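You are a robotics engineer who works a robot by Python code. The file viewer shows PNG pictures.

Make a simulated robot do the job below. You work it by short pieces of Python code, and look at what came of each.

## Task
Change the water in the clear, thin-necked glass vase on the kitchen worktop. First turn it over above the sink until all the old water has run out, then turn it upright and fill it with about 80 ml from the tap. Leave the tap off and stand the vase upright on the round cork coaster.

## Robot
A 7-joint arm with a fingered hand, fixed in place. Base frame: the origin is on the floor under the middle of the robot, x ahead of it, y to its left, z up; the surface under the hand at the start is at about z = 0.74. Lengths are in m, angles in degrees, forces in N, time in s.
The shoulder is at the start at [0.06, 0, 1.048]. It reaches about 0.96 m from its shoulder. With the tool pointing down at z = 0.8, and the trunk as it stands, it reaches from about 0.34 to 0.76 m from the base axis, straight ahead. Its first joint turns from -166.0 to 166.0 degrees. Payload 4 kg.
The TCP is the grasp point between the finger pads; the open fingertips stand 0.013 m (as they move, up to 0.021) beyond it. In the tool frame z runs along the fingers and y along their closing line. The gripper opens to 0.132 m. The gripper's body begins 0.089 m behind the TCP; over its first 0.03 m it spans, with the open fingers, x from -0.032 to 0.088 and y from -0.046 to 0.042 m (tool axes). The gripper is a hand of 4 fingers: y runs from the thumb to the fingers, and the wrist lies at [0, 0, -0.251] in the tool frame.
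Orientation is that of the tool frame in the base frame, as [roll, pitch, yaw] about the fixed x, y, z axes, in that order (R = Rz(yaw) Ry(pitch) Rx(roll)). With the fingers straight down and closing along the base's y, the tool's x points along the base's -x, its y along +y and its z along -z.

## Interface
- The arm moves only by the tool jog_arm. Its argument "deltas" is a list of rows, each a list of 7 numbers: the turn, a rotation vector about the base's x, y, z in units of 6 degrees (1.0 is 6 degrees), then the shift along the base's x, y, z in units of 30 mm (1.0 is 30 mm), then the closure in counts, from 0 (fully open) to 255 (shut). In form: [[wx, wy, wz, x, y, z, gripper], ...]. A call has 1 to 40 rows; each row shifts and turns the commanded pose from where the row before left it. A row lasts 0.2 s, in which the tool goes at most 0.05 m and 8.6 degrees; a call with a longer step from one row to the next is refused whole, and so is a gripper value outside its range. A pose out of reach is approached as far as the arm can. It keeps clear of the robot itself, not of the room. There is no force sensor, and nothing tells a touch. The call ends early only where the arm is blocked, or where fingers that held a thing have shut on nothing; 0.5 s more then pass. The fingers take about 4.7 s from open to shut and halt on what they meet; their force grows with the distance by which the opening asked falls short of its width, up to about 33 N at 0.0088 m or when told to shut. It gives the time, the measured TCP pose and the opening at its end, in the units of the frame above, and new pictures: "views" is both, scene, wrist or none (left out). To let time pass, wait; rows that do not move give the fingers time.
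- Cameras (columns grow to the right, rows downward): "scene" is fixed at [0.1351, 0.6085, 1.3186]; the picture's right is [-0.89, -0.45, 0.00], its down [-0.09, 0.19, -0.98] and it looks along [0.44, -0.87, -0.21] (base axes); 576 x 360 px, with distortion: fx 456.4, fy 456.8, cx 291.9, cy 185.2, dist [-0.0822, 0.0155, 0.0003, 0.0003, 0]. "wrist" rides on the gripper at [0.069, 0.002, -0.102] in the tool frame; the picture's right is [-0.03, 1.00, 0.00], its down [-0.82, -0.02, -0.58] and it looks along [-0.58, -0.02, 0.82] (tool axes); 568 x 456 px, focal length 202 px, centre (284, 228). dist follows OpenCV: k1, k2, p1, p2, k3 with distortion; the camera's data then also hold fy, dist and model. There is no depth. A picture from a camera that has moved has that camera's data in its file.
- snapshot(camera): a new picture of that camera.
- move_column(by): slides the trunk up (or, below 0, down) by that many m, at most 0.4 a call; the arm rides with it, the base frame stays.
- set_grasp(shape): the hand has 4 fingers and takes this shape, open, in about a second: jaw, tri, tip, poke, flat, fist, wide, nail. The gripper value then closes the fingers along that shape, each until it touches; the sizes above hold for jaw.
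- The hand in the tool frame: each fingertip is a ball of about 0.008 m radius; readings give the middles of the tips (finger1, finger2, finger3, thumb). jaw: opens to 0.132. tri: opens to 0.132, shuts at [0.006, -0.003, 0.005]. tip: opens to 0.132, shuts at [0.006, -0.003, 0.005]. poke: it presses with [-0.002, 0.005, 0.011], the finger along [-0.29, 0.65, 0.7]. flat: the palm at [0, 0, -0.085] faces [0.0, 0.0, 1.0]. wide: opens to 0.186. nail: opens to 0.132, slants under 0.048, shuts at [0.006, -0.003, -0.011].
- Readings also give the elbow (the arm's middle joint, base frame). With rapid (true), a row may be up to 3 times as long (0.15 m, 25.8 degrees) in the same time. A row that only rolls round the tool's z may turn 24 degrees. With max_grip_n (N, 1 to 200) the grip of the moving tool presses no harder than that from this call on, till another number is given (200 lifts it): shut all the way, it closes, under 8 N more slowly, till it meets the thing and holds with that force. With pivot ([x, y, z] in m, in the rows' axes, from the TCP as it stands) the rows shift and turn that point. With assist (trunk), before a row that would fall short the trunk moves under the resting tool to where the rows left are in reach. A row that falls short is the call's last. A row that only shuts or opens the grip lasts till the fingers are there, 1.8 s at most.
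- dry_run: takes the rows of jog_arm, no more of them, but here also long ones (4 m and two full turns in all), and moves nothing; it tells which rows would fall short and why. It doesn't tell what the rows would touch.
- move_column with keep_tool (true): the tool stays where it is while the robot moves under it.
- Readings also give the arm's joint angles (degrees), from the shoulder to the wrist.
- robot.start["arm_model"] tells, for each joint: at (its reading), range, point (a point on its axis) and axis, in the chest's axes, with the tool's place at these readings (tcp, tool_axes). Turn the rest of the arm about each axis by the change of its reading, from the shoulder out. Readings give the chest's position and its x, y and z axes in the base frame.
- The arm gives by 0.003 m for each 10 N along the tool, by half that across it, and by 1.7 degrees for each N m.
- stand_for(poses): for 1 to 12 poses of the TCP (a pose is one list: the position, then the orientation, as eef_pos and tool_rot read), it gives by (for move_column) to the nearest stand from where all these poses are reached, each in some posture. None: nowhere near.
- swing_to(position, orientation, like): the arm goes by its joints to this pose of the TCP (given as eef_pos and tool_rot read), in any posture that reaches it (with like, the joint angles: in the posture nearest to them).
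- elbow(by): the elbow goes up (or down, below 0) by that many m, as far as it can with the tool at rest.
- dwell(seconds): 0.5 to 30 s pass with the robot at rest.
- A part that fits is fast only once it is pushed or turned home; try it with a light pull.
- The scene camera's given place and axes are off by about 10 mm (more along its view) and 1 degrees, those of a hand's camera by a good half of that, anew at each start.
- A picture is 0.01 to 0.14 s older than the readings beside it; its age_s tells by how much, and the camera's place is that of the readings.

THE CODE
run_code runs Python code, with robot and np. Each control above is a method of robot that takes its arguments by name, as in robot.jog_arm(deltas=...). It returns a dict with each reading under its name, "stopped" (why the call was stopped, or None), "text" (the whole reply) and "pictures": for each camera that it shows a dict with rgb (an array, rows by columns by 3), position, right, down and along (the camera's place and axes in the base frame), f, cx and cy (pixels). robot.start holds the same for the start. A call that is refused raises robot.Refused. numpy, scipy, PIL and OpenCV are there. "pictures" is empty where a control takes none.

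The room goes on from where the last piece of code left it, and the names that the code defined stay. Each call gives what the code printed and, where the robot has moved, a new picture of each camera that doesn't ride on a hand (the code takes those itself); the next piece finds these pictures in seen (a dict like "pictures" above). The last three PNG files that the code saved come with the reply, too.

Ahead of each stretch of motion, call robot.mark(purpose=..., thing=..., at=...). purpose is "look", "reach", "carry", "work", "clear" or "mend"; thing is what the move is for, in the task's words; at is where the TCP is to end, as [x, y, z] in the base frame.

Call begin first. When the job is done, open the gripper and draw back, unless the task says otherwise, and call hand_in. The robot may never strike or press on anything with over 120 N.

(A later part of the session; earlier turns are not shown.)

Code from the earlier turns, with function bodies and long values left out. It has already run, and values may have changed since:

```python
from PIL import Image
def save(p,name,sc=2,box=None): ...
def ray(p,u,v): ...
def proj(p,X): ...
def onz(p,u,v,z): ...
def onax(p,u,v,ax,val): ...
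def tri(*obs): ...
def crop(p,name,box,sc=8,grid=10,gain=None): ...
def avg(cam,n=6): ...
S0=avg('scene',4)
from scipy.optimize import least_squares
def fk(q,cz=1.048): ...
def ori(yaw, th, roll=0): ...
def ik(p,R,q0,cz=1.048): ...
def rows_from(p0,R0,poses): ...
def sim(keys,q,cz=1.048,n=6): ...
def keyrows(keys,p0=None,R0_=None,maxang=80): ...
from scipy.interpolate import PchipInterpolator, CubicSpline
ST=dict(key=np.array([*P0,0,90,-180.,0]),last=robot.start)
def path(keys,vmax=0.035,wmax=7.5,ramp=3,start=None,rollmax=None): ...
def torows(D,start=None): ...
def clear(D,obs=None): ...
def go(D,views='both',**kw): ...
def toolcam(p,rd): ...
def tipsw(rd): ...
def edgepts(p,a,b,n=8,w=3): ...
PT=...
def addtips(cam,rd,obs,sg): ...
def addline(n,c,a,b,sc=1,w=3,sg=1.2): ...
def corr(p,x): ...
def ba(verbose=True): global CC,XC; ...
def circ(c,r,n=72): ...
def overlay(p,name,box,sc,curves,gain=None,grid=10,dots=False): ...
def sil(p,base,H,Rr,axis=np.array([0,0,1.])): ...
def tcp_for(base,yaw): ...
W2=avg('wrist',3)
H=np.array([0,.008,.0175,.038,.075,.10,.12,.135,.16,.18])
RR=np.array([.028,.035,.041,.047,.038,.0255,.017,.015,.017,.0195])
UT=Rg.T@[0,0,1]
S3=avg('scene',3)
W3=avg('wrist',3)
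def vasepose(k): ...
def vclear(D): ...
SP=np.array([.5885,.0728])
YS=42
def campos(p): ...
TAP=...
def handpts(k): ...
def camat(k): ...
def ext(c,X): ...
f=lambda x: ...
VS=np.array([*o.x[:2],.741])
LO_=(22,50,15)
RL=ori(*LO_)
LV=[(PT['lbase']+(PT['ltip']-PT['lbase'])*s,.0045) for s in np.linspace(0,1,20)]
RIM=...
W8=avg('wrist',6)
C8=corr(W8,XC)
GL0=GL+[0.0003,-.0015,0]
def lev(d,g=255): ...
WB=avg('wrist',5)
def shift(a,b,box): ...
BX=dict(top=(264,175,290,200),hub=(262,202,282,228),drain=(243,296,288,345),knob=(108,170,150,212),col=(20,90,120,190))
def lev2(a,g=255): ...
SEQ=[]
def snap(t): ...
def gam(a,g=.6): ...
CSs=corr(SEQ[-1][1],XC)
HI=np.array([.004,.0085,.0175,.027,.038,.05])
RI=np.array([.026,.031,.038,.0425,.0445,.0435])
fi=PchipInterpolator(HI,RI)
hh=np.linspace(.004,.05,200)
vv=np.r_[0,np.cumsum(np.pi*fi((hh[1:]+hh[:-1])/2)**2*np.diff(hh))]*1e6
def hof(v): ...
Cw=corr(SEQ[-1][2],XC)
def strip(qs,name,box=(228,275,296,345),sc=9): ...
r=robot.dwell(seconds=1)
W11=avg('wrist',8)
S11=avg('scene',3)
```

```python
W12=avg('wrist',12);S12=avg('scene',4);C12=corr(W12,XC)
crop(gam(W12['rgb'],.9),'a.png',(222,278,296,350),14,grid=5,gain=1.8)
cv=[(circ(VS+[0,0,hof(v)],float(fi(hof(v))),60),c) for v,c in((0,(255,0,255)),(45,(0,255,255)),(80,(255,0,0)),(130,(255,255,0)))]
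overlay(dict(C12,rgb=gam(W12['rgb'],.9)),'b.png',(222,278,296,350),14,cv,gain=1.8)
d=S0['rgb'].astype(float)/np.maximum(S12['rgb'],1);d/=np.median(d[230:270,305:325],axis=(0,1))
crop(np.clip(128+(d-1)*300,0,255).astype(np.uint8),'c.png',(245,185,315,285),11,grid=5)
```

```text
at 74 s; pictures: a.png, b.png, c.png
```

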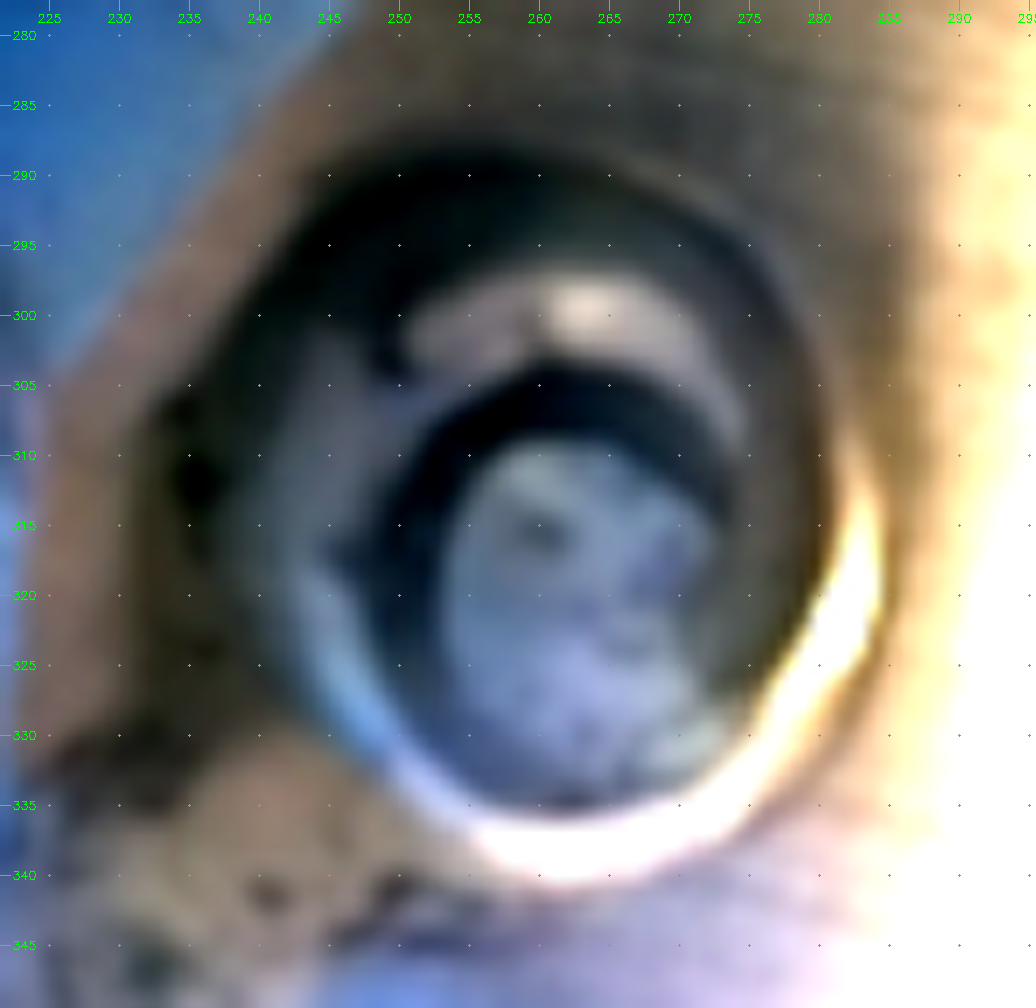

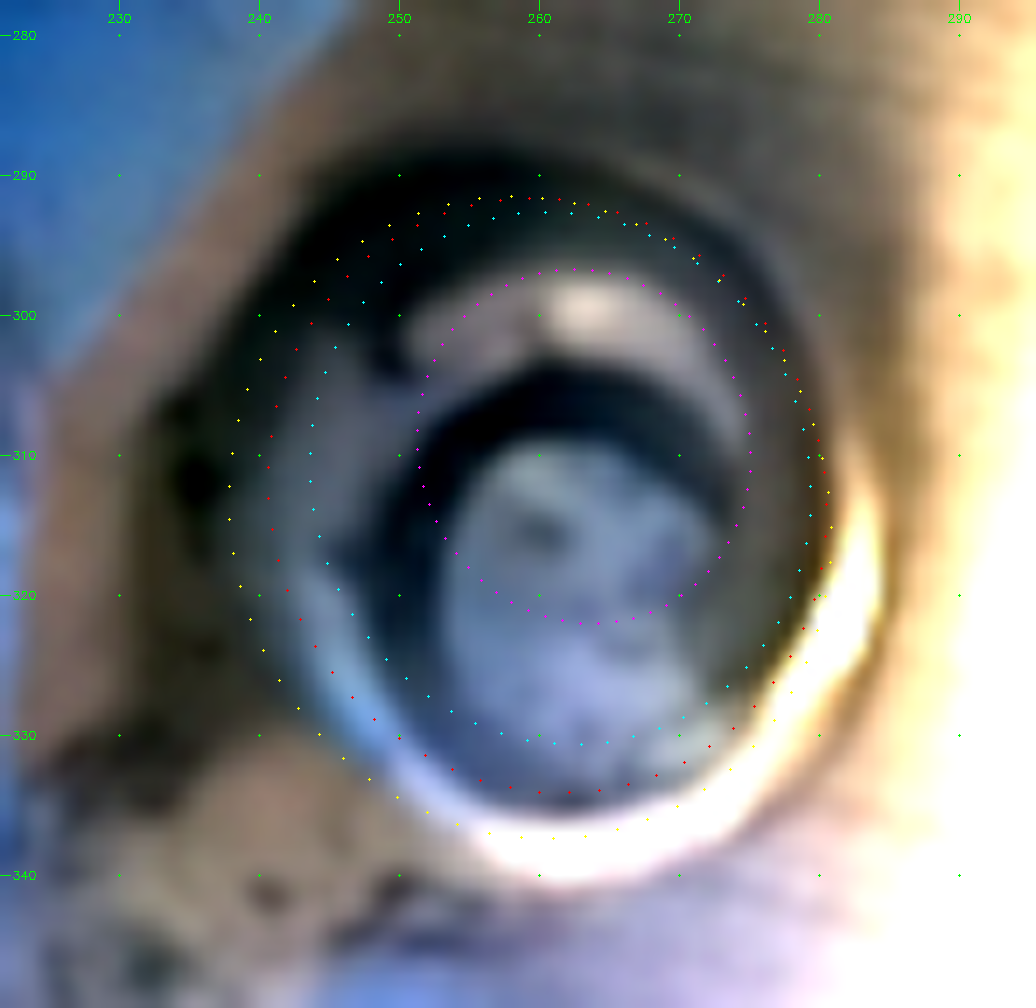

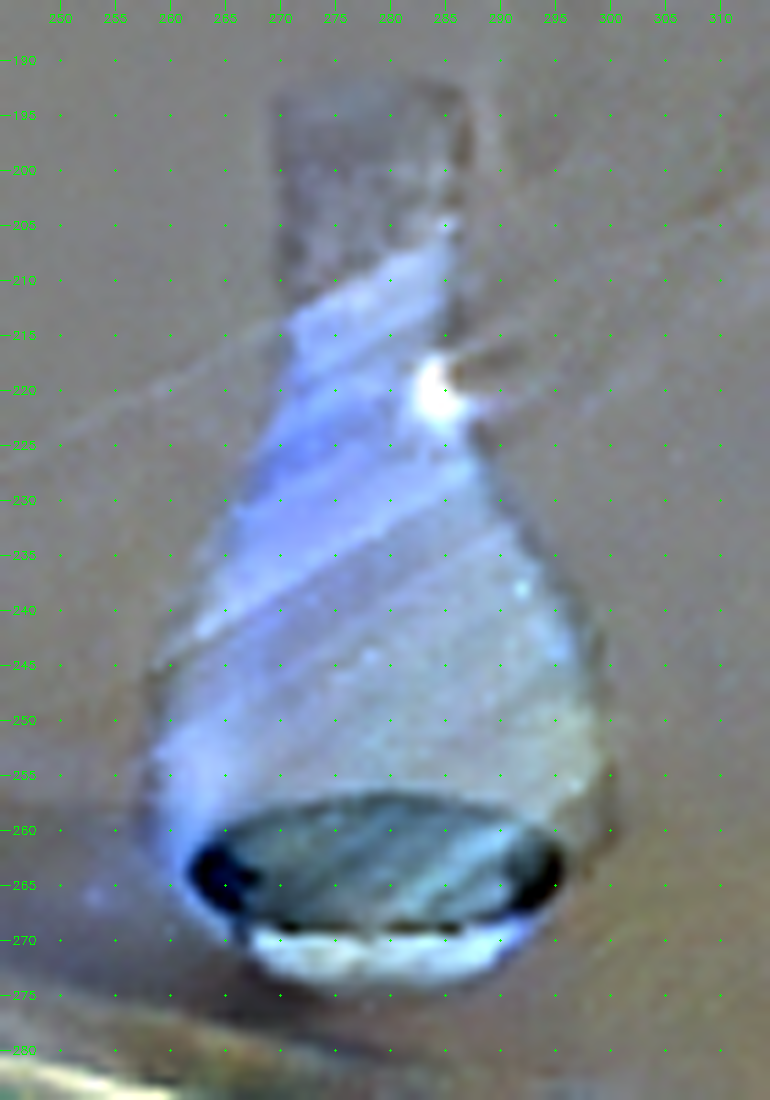

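```python
robot.mark(purpose='work',thing='tap lever: shut the tap',at=lev2(-2)[:3].tolist())
r=go(np.array([lev2(-2),lev2(-2),lev2(-2,180)]))
W13=avg('wrist',6);S13=avg('scene',3);C13=corr(W13,XC)
crop(W13,'a.png',(225,160,345,245),9);crop(W8,'b.png',(225,160,345,245),9)
crop(gam(W13['rgb'],.9),'c.png',(200,278,296,380),10,gain=1.8)
print(shift(W8,W13,(268,174,294,198)),shift(W8,W13,(440,180,500,212)),proj(C13,PT['ltip']),proj(C8,PT['ltip']))
```

```text
t 76.2 stopped None pos [0.7658, 0.0051, 1.0477] err [0.0006 0.0004 0.0009] [-0.04 -0.02 -0.15] w 0.0385 q [-14.2, 37.5, -32.2, 78.5, 58.0, 44.2, 41.7] elbow [0.3094, 0.0437, 1.3217] chest 1.0481
[-3.99  5.04] [-2.91  2.75] [[275.0594 191.2382]] [[279.3879 188.6032]]
at 76 s; pictures: scene, a.png, b.png, c.png
```

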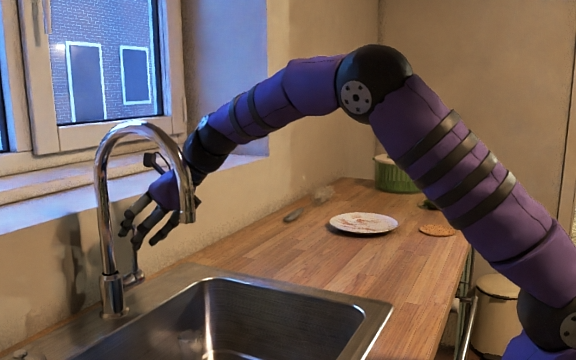

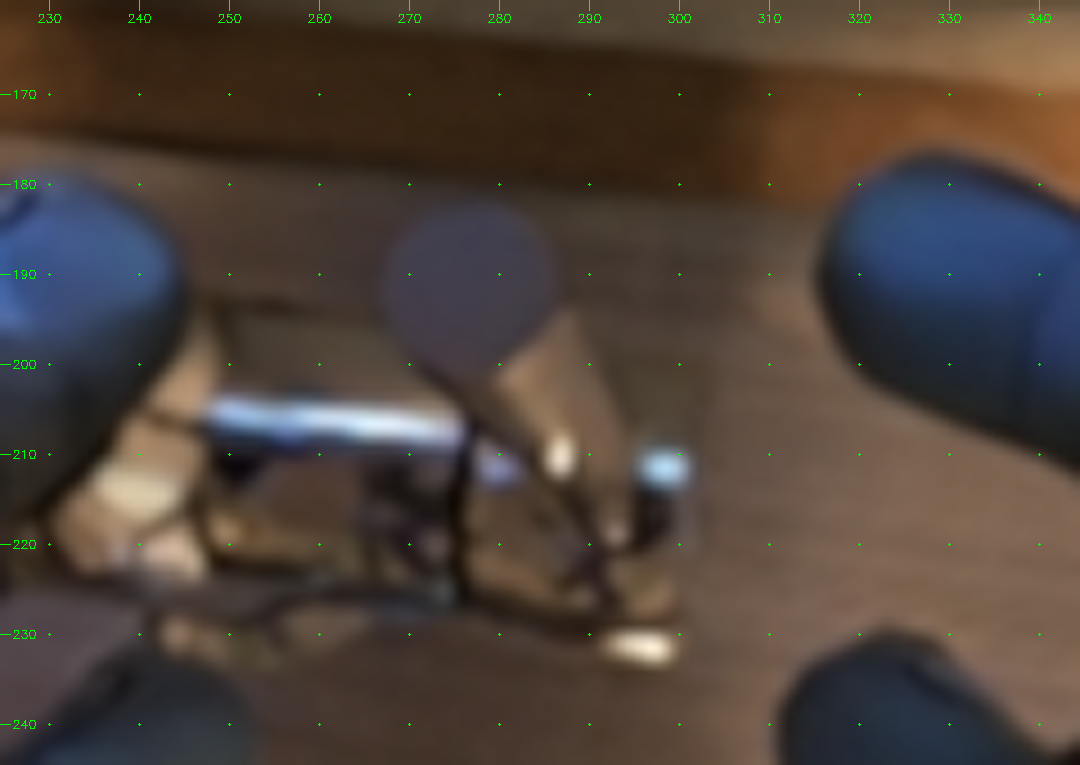

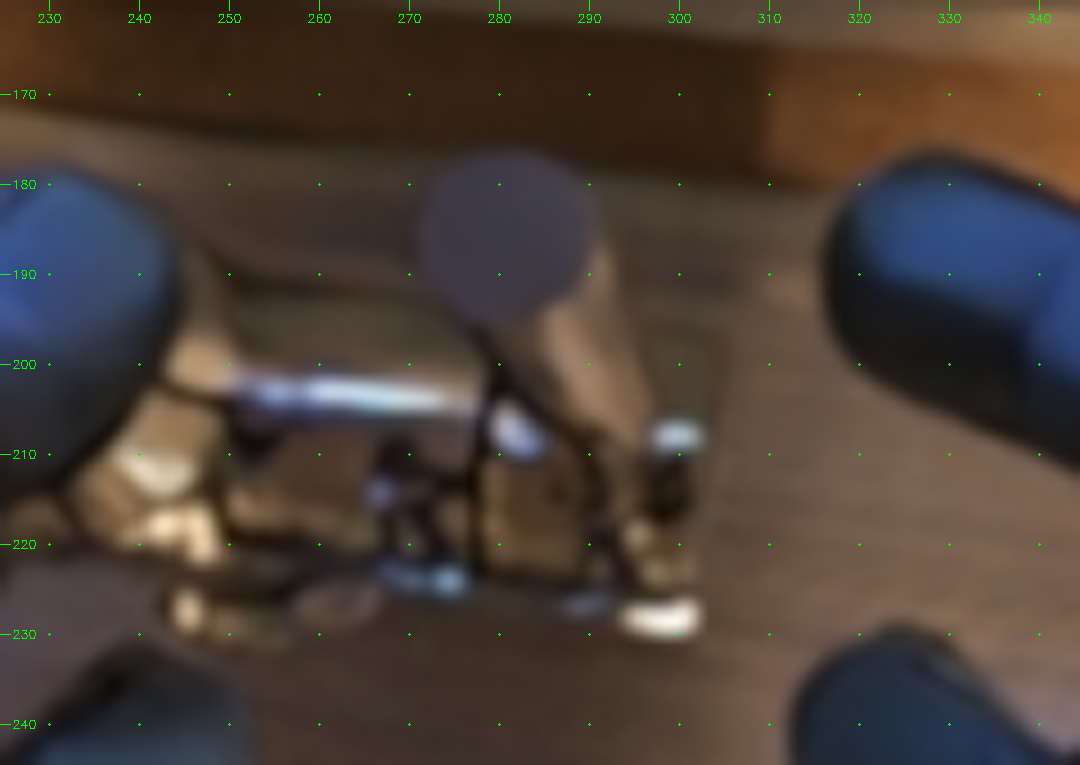

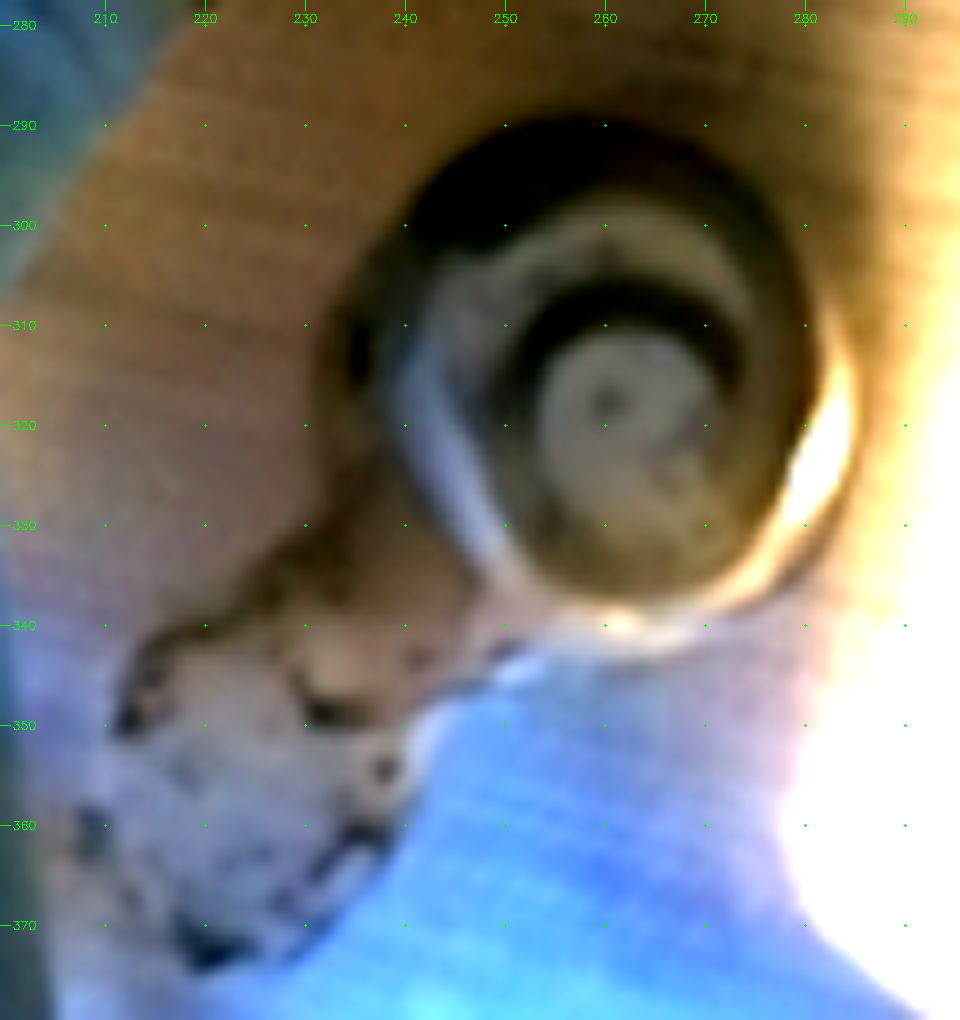

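```python
GS2=tcp_for(VS,YS)+[0.0005,-.0008,0]
D=path([[*(GL0-RL[:,2]*.05+[-.005,0,-.012]),*LO_,172],[.585,-.02,1.0,34,33,5,135],[.560,.043,.913,41,20,0,120],[*GS2,YS,15,0,135]],vmax=.027,wmax=6,ramp=3)
VO=[(VS+[0,0,h],float(PchipInterpolator(H,RR)(h))) for h in np.arange(.03,.175,.008)]
print(GS2,len(D));print(clear(D));print(clear(D,VO));print(clear(D,LV));print(clear(D,RIM));txt=robot.dry_run(deltas=torows(D))['text'];print(txt)
if txt.startswith('every') and min(clear(D,o).min() for o in(TAP,VO,LV,RIM))>.01:
    robot.mark(purpose='reach',thing='glass vase',at=GS2.tolist())
    r=go(D)
    W14=avg('wrist',8);S14=avg('scene',3);C14=corr(W14,XC);print(campos(W14))
    overlay(C14,'a.png',(195,120,375,380),5,[(circ(VS+[0,0,.18],.0198),(255,0,0)),(circ(VS+[0,0,.0243],.044),(255,255,0)),(circ(VS+[0,0,.004],.026),(255,0,255))],gain=2)
    crop(W14,'b.png',(225,235,345,355),9,gain=2.5);crop(W2,'c.png',(225,235,345,355),9,gain=2.5)
```

```text
[0.59   0.0743 0.8849] 18
[0.018 0.026 0.037 0.055 0.044 0.04  0.036 0.045 0.065 0.09  0.103 0.105 0.11  0.117 0.125 0.126 0.126 0.126]
[0.174 0.176 0.175 0.162 0.145 0.128 0.112 0.097 0.085 0.074 0.06  0.046 0.036 0.028 0.023 0.015 0.014 0.012]
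[0.013 0.014 0.025 0.046 0.068 0.089 0.108 0.127 0.145 0.159 0.165 0.167 0.17  0.174 0.176 0.171 0.167 0.165]
[0.116 0.123 0.132 0.134 0.132 0.131 0.131 0.132 0.126 0.109 0.096 0.09  0.084 0.058 0.032 0.024 0.024 0.025]
every row is in reach
fingertips at the last pose, as now bent (base frame): [[0.616, 0.062, 0.901], [0.609, 0.055, 0.867], [0.573, 0.095, 0.867], [0.579, 0.102, 0.901]]
t 80.4 stopped None pos [0.5891, 0.0753, 0.8865] err [-0.0009  0.001   0.0016] [ 0.05  0.18 -0.22] w 0.0616 q [3.5, 46.9, -11.7, 128.7, 124.8, 79.0, -80.6] elbow [0.3535, -0.0241, 1.2777] chest 1.0479
[-0.0018  0.0019  0.0016]
at 80 s; pictures: scene, a.png, b.png, c.png
```

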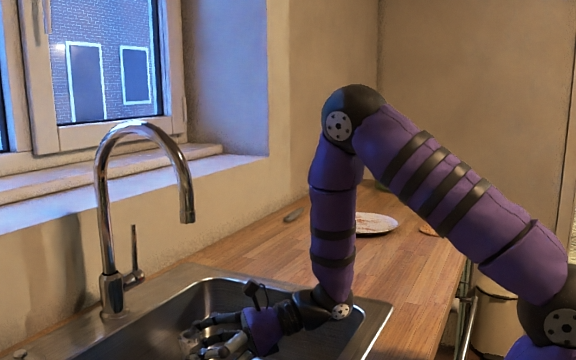

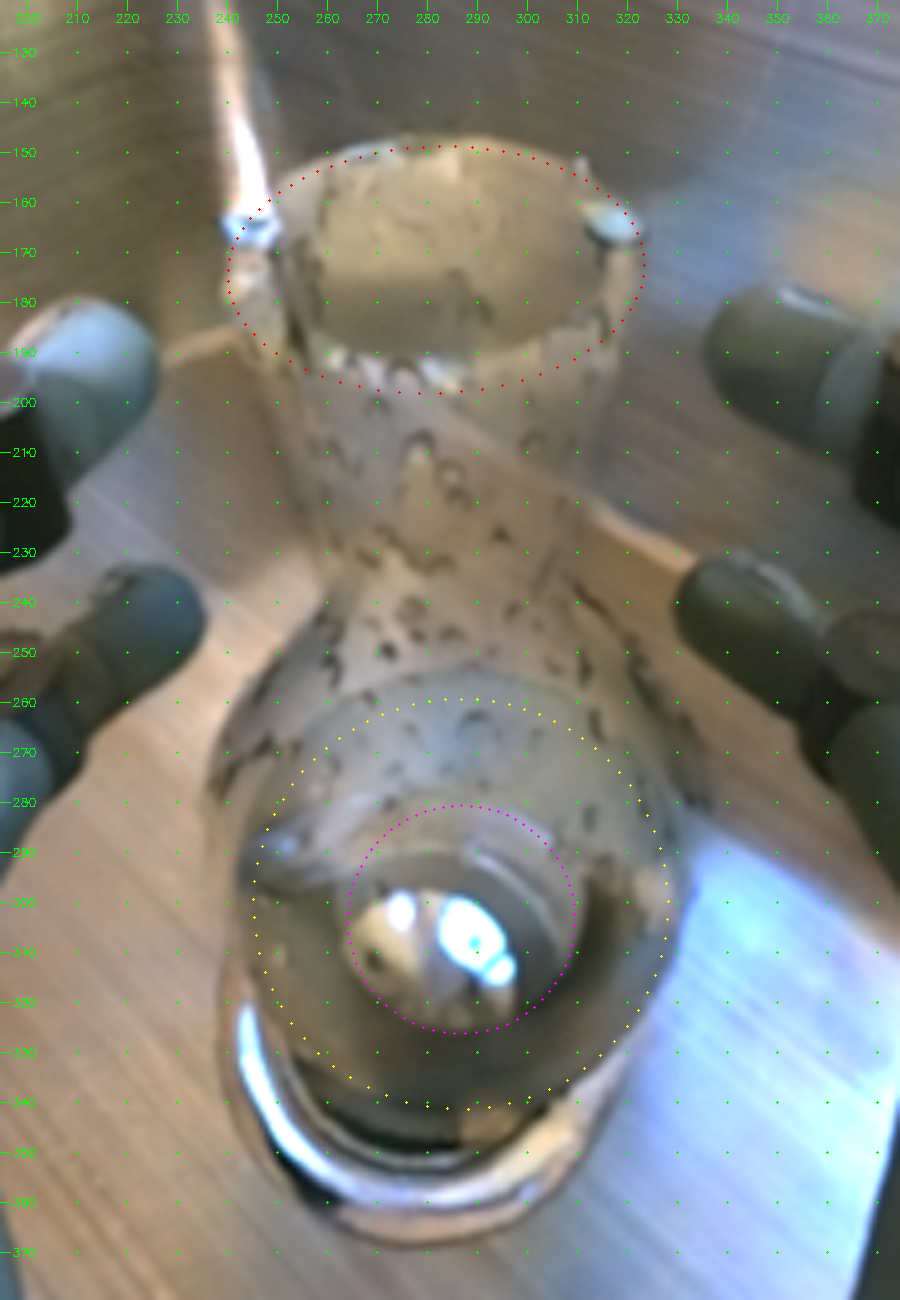

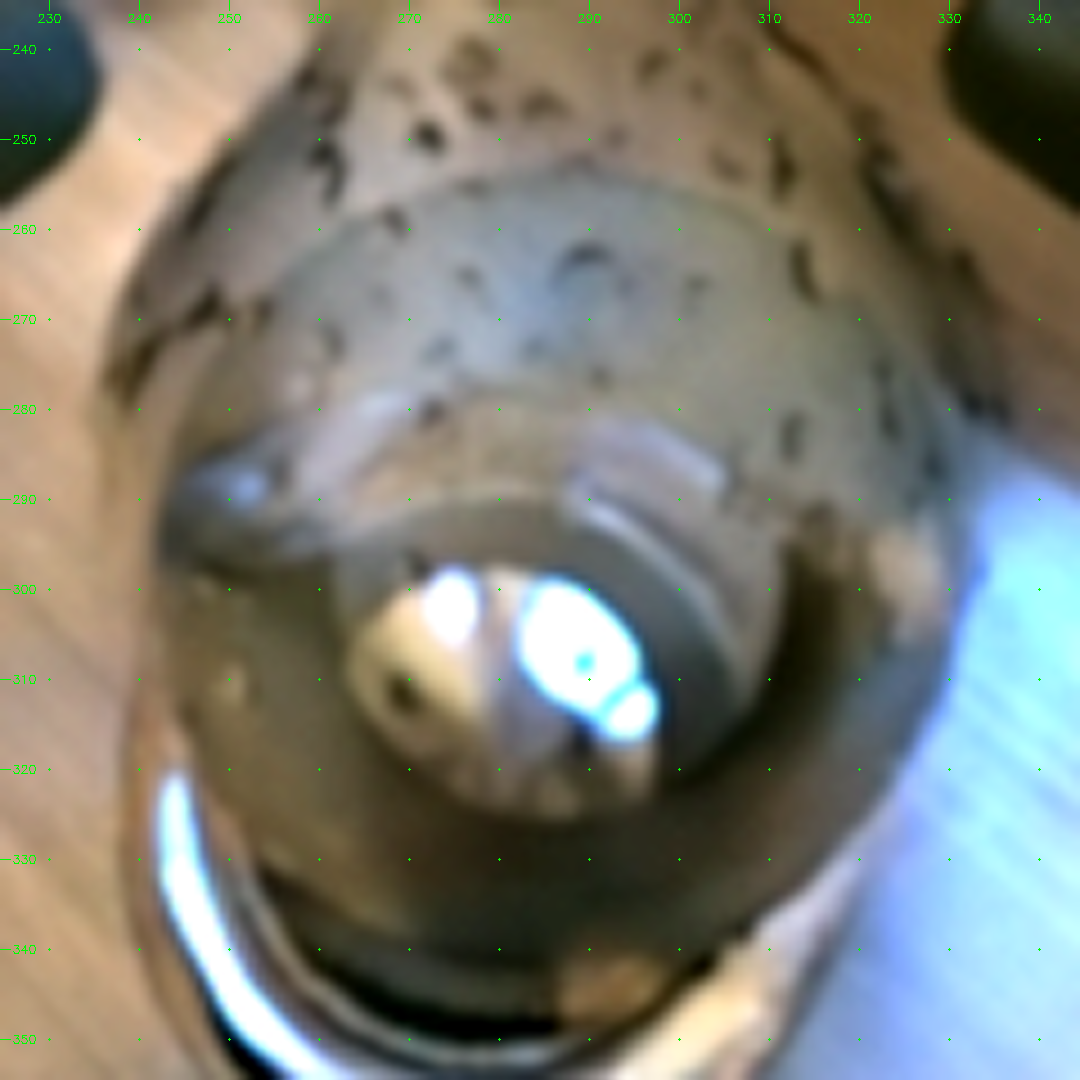

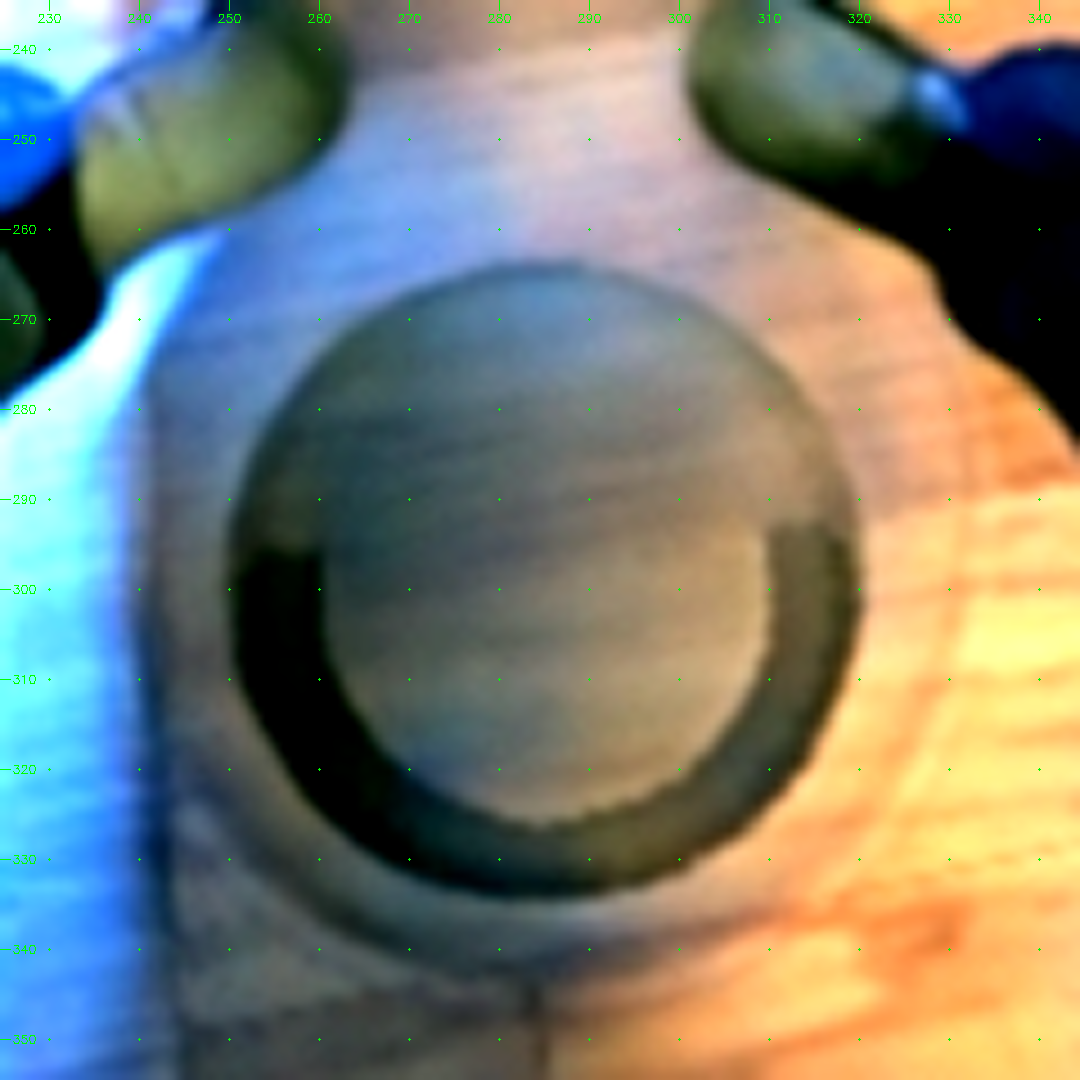

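```python
GS3=GS2+[.0008,-.0009,-.001]
robot.mark(purpose='reach',thing='glass vase',at=GS3.tolist())
r=go(np.array([[*GS3,YS,15,0,150],[*GS3,YS,15,0,255]]),max_grip_n=22);print(r['fingertips']);W15=avg('wrist',3)
ft=np.array(r['fingertips'])
if .026<r['grip_width']<.036 and np.abs(ft[:,1]).min()>.017:
    Rg=ori(*ST['key'][3:6]);BT=Rg.T@(VS-tcp_for(VS,YS))
    D=path([[.583,.066,.925,YS,15,0,255],[.515,-.02,1.08,42,15,0,255]],vmax=.026,ramp=3)
    print(len(D),clear(D).min(),vclear(D).min())
    robot.mark(purpose='carry',thing='glass vase',at=D[-1][:3].tolist())
    r=go(D);print(r['fingertips']);RD16=r
    S16=avg('scene',8);W16=avg('wrist',6)
    crop(S16,'a.png',(220,255,295,330),13,grid=5,gain=2);crop(S3,'b.png',(220,255,295,330),13,grid=5,gain=2);crop(W16,'c.png',(215,130,355,360),5,gain=2)
```

```text
t 82.2 stopped None pos [0.5913, 0.074, 0.8839] err [ 0.0005  0.0006 -0.    ] [-0.06  0.35  0.08] w 0.0297 q [3.6, 47.2, -11.8, 128.4, 124.6, 78.9, -80.5] elbow [0.3566, -0.0261, 1.2696] chest 1.0479
[[0.0184, 0.0222, 0.0053], [-0.0184, 0.0187, 0.0038], [-0.0185, -0.0209, 0.0051], [0.0183, -0.0229, 0.0056]]
13 0.072 0.053
t 85.7 stopped None pos [0.5146, -0.0199, 1.0798] err [-0.0004  0.0001 -0.0002] [ 0.14  0.12 -0.02] w 0.0297 q [12.7, 13.1, -22.7, 134.3, 95.1, 74.4, -54.7] elbow [0.1737, -0.0388, 1.3996] chest 1.0479
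[[0.0184, 0.0222, 0.0053], [-0.0184, 0.0187, 0.0038], [-0.0182, -0.0195, 0.0045], [0.0183, -0.0229, 0.0056]]
at 86 s; pictures: scene, a.png, b.png, c.png
```

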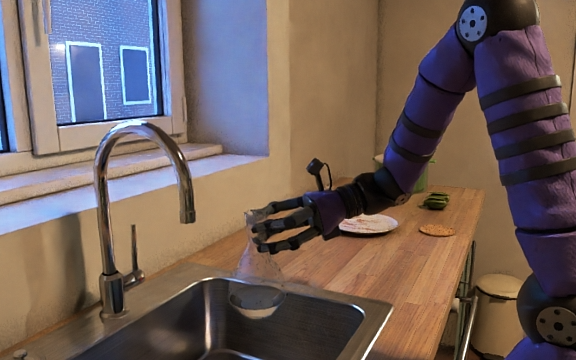

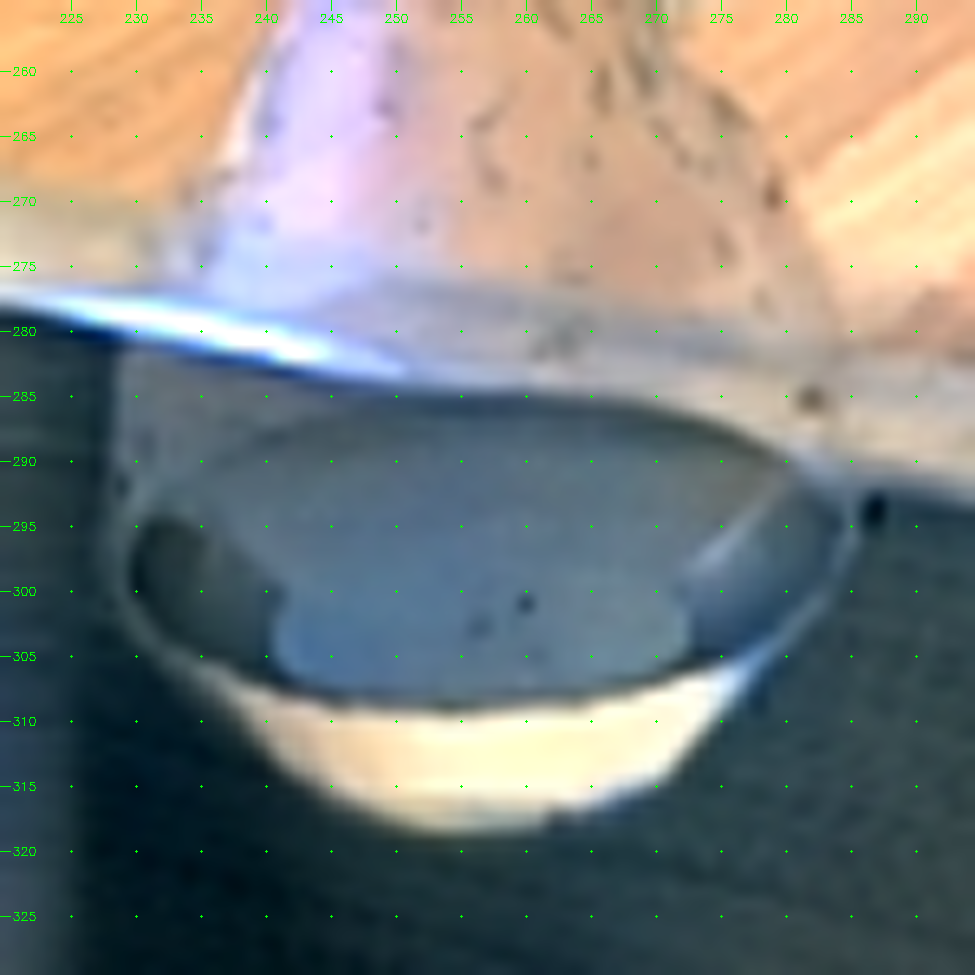

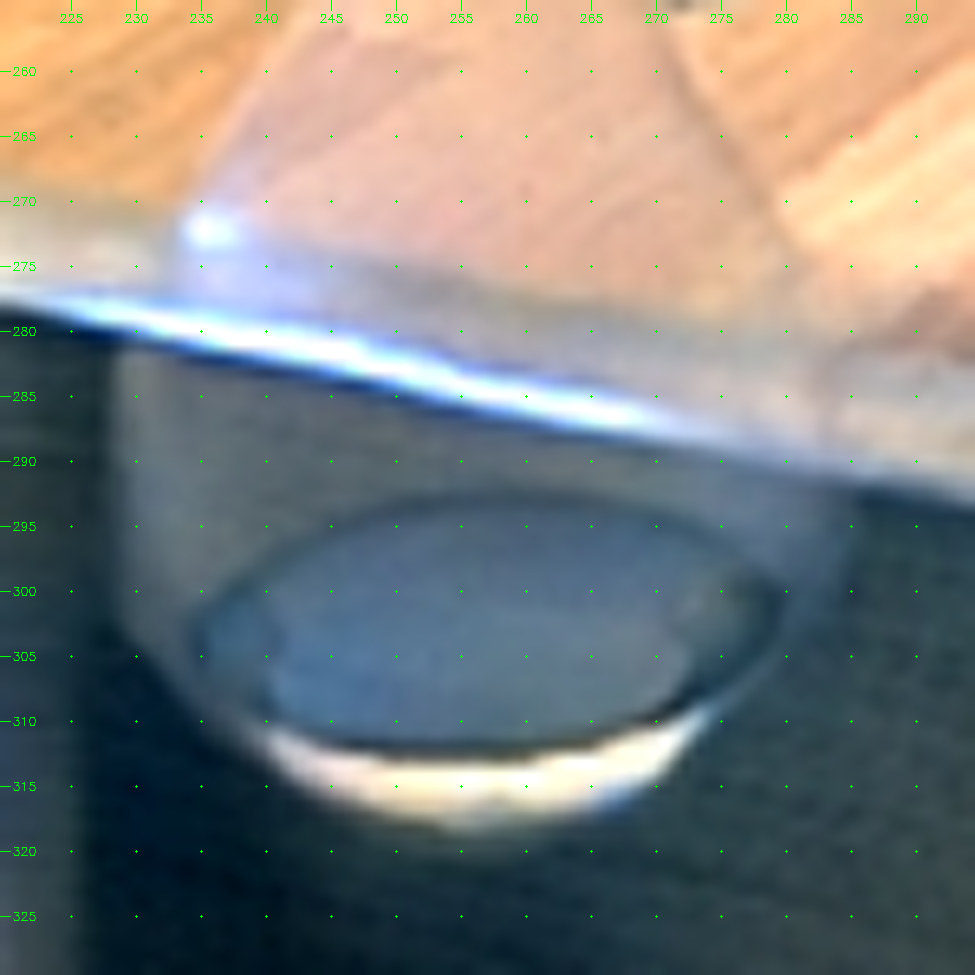

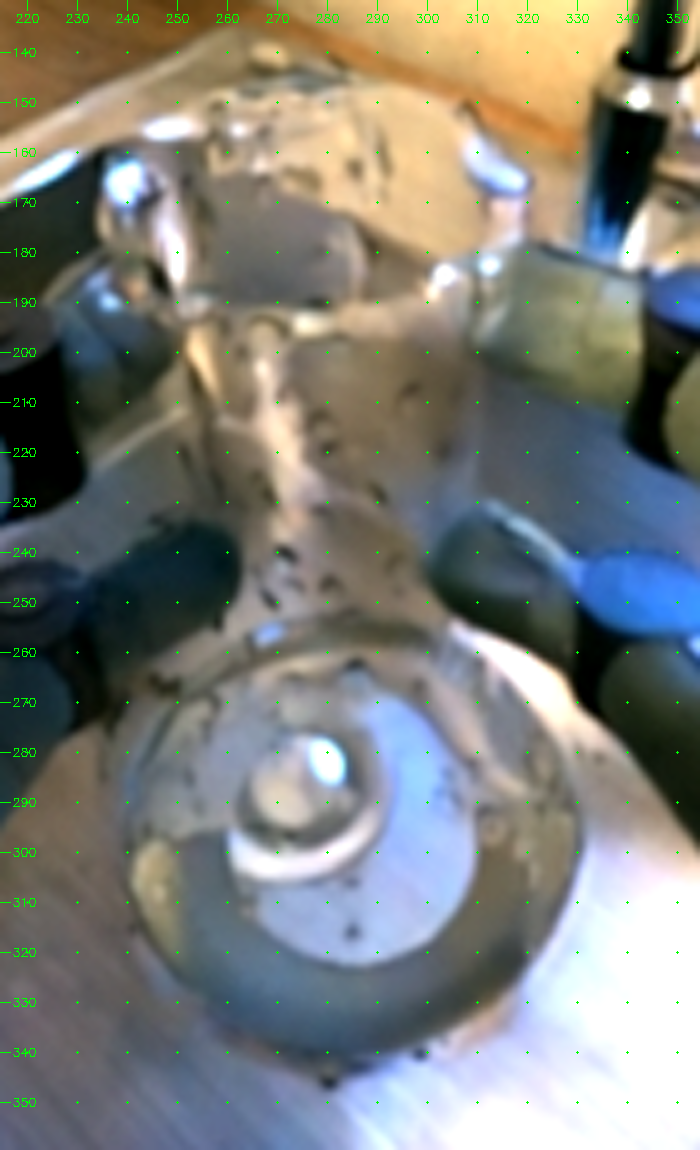

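```python
CS=corr(S16,XC);C16=corr(W16,XC);b,u=vasepose(ST['key']);print(b)
def fitv(CS,CW,top,bot,wt,wb):
    def f(x):
        cx,cy,z0,r0,z1,r1=x
        e1=ext(CS,circ([cx,cy,z1],r1,200));e0=ext(CS,circ([cx,cy,z0],r0,200));w1=ext(CW,circ([cx,cy,z1],r1,200));w0=ext(CW,circ([cx,cy,z0],r0,200))
        return np.r_[(e1-top)/.3,(e0[[0,2,3]]-bot)/[.6,.6,.3],(w1[2]-w1[0]-wt[2]+wt[0])/.7,(w1[:2]+w1[2:]-wt[:2]-wt[2:])/4,(w0[2]-w0[0]-wb)/.7]
    o=least_squares(f,[b[0],b[1],.94,.028,.96,.046],x_scale=.001);cx,cy,z0,r0,z1,r1=o.x
    print(o.x,'depth',round(z1-z0,4),'ml',round(np.pi/3*(z1-z0)*(r0*r0+r0*r1+r1*r1)*1e6,1),o.fun.round(1));return o.x
xn=fitv(CS,C16,[229.3,285.2,284.5,309.2],[240.3,272.7,318.1],np.array([240.5,252.5,330.5,341.5]),49.5)
xo=fitv(corr(S3,XC),corr(W3,XC),[234.3,292.3,279.7,312.9],[240.2,272.7,317.7],np.array([249.5,263.3,320,333.5]),49.5)
```

```text
[ 0.5175 -0.0177  0.9361]
[ 0.5187 -0.0154  0.9382  0.0286  0.9643  0.0476] depth 0.0261 ml 121.5 [ 0.3 -0.9 -1.7  0.9  0.9  1.1 -0.   0.7 -0.5  1.1 -0.1]
[ 0.5185 -0.0149  0.9392  0.0285  0.9538  0.0391] depth 0.0145 ml 52.7 [ 0.4  0.1 -1.7  0.2  1.   1.  -0.   1.5 -0.1  0.1  0. ]
at 86 s; pictures: none, as the robot has not moved
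```

```python
H=np.array([0,.0324,.072,.1,.126,.18]);RR=np.array([.028,.0505,.040,.0262,.0150,.0197])
def sil(p,base,H,Rr,axis=np.array([0,0,1.])):
    h=np.linspace(H[0],H[-1],90);r=np.interp(h,H,Rr);dr=np.gradient(r,h);c=p['position']-base;cz=c@axis;e1=c-cz*axis;d=np.linalg.norm(e1);e1/=d;e2=np.cross(axis,e1)
    cs=(r+dr*(cz-h))/d;ok=np.abs(cs)<1;sn=np.sqrt(1-cs[ok]**2)
    return np.vstack([base+np.outer(h[ok],axis)+r[ok,None]*(np.outer(cs[ok],e1)+s*np.outer(sn,e2)) for s in(1,-1)])
bb=np.array([*xn[:2],.9358])
def ratio(a,b_,g=250):
    d=(a['rgb']+8.)/(b_['rgb']+8.);d/=np.median(d[200:260,200:225],axis=(0,1));return np.clip(128+np.log(d)*g,0,255).astype(np.uint8)
overlay(dict(CS,rgb=ratio(S3,S12)),'a.png',(215,200,300,330),9,[(sil(CS,bb,H,RR),(255,0,0)),(circ(bb+[0,0,.18],.0197,30),(255,0,0))],grid=20)
overlay(CS,'b.png',(215,200,300,330),9,[(sil(CS,bb,H,RR),(255,0,0)),(circ(bb+[0,0,.18],.0197,30),(255,0,0))],grid=20,gain=1.6)
vb=np.array([.5976,-.2466,.9105])
overlay(dict(CS,rgb=ratio(S0,S12)),'c.png',(245,185,315,285),11,[(sil(CS,vb,H,RR),(255,0,0)),(circ(vb+[0,0,.003],.0285,30),(255,0,255)),(circ(vb+[0,0,.0173],.0388,30),(255,255,0))],grid=20)
```

```text
at 86 s; pictures: a.png, b.png, c.png
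```

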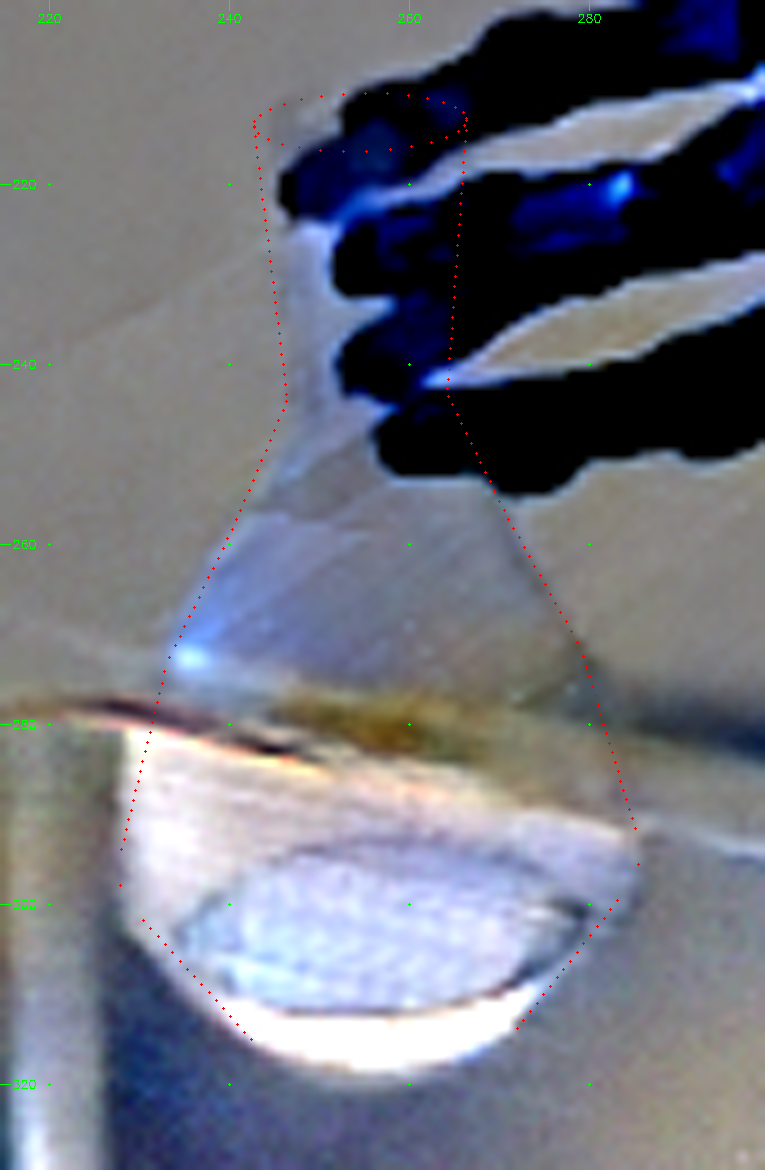

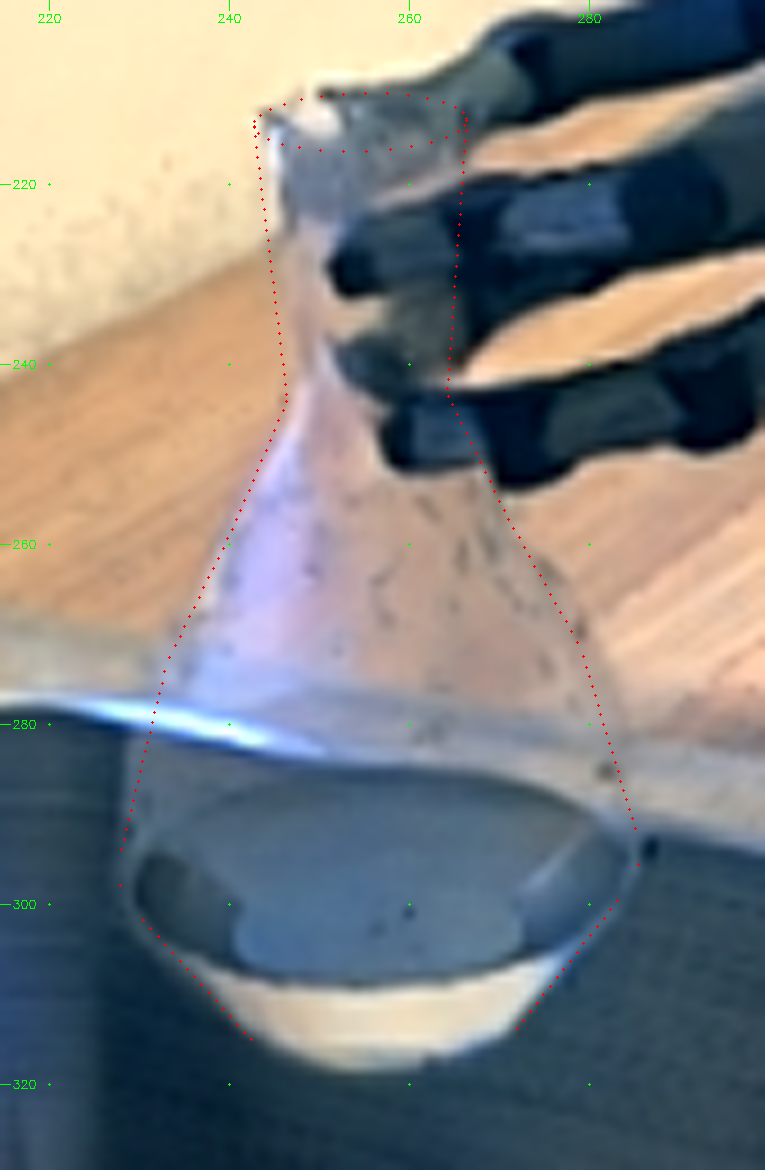

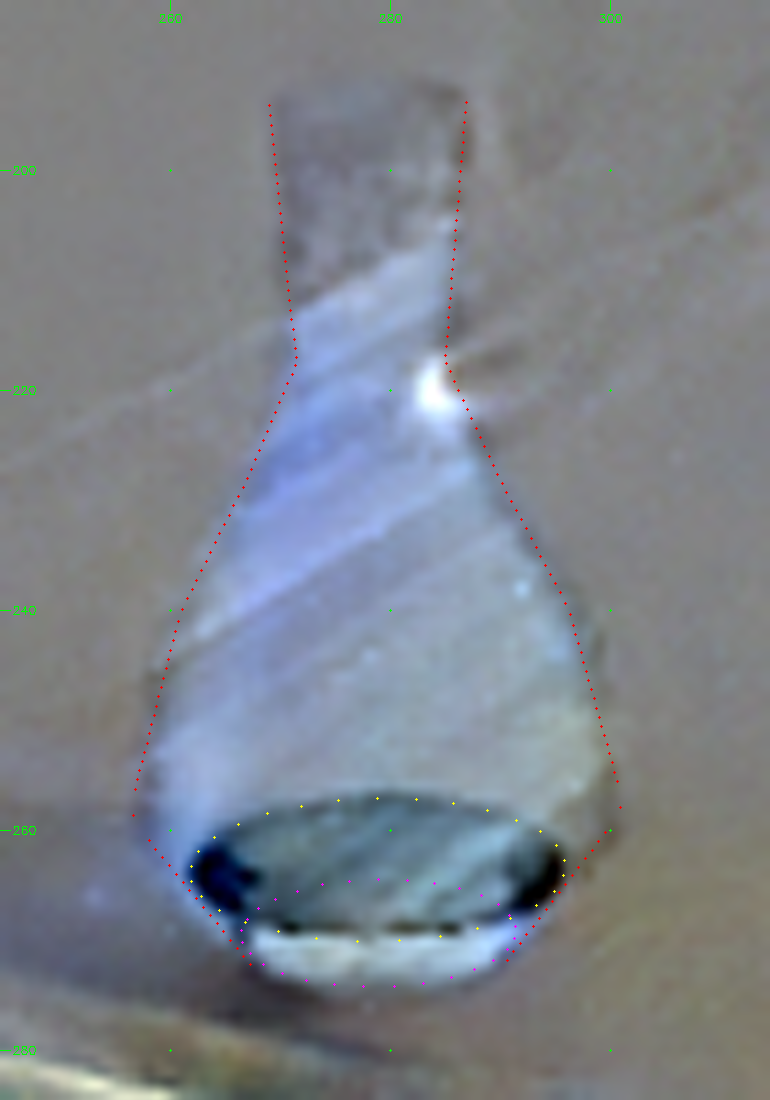

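```python
H=np.array([0,.029,.055,.072,.1,.126,.18]);RR=np.array([.029,.0498,.0465,.0392,.026,.0153,.0197])
HI=np.array([.003,.0295,.055,.072,.1,.126,.18]);RI=np.array([.0282,.0476,.0443,.037,.0238,.0132,.0176])
hs=np.linspace(.003,.18,709);rs=np.interp(hs,HI,RI)
def vol(t,L):
    t=np.radians(t);d=np.clip((L-hs*np.cos(t))/max(np.sin(t),1e-6)/rs,-1,1)
    return float(np.sum(rs**2*(np.pi/2+np.arcsin(d)+d*np.sqrt(1-d*d)))*(hs[1]-hs[0])*1e6)
def keep(t):
    a=np.radians(t);low=hs*np.cos(a)-rs*np.sin(a);return vol(t,low[-1]),vol(t,low[hs>.06].max())
from scipy.optimize import brentq
def level(t,v): return brentq(lambda L:vol(t,L)-v,-.2,.2)
print(vol(0,1),[(v,round(level(.01,v)-.003,4)) for v in(50,70,80,90,120)])
for t in range(82,102):print(t,np.round(keep(t),1))
for ro in(80,85,90,95,100,105): print(ro,np.degrees(np.arccos((ori(42,15,ro)@UT)[2])).round(1))
```

```text
532.1347298112343 [(50, 0.014), (70, 0.018), (80, 0.02), (90, 0.0215), (120, 0.0262)]
82 [245.1 245.1]
83 [226.5 226.5]
84 [208.2 208.2]
85 [190.1 190.1]
86 [172.4 177.5]
87 [155.2 167.7]
88 [138.3 158.2]
89 [122.  148.8]
90 [106.2 139.6]
91 [ 91.  130.6]
92 [ 76.6 121.8]
93 [ 63.1 113.2]
94 [ 50.7 104.8]
95 [39.5 96.6]
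96 [29.6 88.8]
97 [21.1 81.2]
98 [13.9 74.1]
99 [ 8.  67.4]
100 [ 3.7 61.1]
101 [ 0.8 55.2]
80 76.8
85 81.5
90 86.2
95 90.8
100 95.5
105 100.0
at 86 s; pictures: none, as the robot has not moved
```

```python
PP=[.512,-.008,1.025]
D=path([[*PP,42,15,91,255]],wmax=7,ramp=4)
print(len(D),clear(D).min(),vclear(D).min());txt=robot.dry_run(deltas=torows(np.vstack([D,[*PP,42,15,110,255]])))['text'];print(txt[:30])
robot.mark(purpose='mend',thing='glass vase: pour the excess water into the sink',at=PP)
r=go(D,max_grip_n=27);print(r['fingertips'])
def pool(b,u,v):
    t=np.degrees(np.arccos(u[2]));L=level(t,v);e1=np.array([0,0,1.])-u*u[2];e1/=np.linalg.norm(e1);e2=np.cross(u,e1)
    d=(L-hs*u[2])/np.sin(np.radians(t));ok=np.abs(d)<rs;ok[1::2]=False;ok[2::4]=False;ok[4::8]=False;w=np.sqrt(rs[ok]**2-d[ok]**2)
    P=[b+np.outer(hs[ok],u)+np.outer(d[ok],e1)+s*np.outer(w,e2) for s in(1,-1)]
    if ok[0]:P.append(b+hs[0]*u+d[0]*e1+np.outer(np.linspace(-w[0],w[0],15),e2))
    return np.vstack(P)
def ring(b,u,h,r,n=40):
    e1=np.cross(u,[.3,.5,.8]);e1/=np.linalg.norm(e1);e2=np.cross(u,e1);a=np.linspace(0,2*np.pi,n);return b+h*u+r*(np.outer(np.cos(a),e1)+np.outer(np.sin(a),e2))
S17=avg('scene',4);W17=avg('wrist',4)
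crop(S17,'a.png',(225,240,345,355),9,gain=1.6);crop(W17,'b.png',(205,125,385,365),5,gain=1.6)
```

```text
18 0.091 0.082
every row is in reach
fingerti
t 89.8 stopped None pos [0.5135, -0.0072, 1.0257] err [0.0015 0.0008 0.0007] [-0.11  0.03  0.26] w 0.0297 q [13.1, 21.1, -21.0, 137.8, 100.5, 77.2, 25.1] elbow [0.2167, -0.0533, 1.3817] chest 1.0482
[[0.0184, 0.0222, 0.0053], [-0.0179, 0.0199, 0.0051], [-0.018, -0.0176, 0.0043], [0.0181, -0.0216, 0.004]]
at 91 s; pictures: scene, a.png, b.png
```

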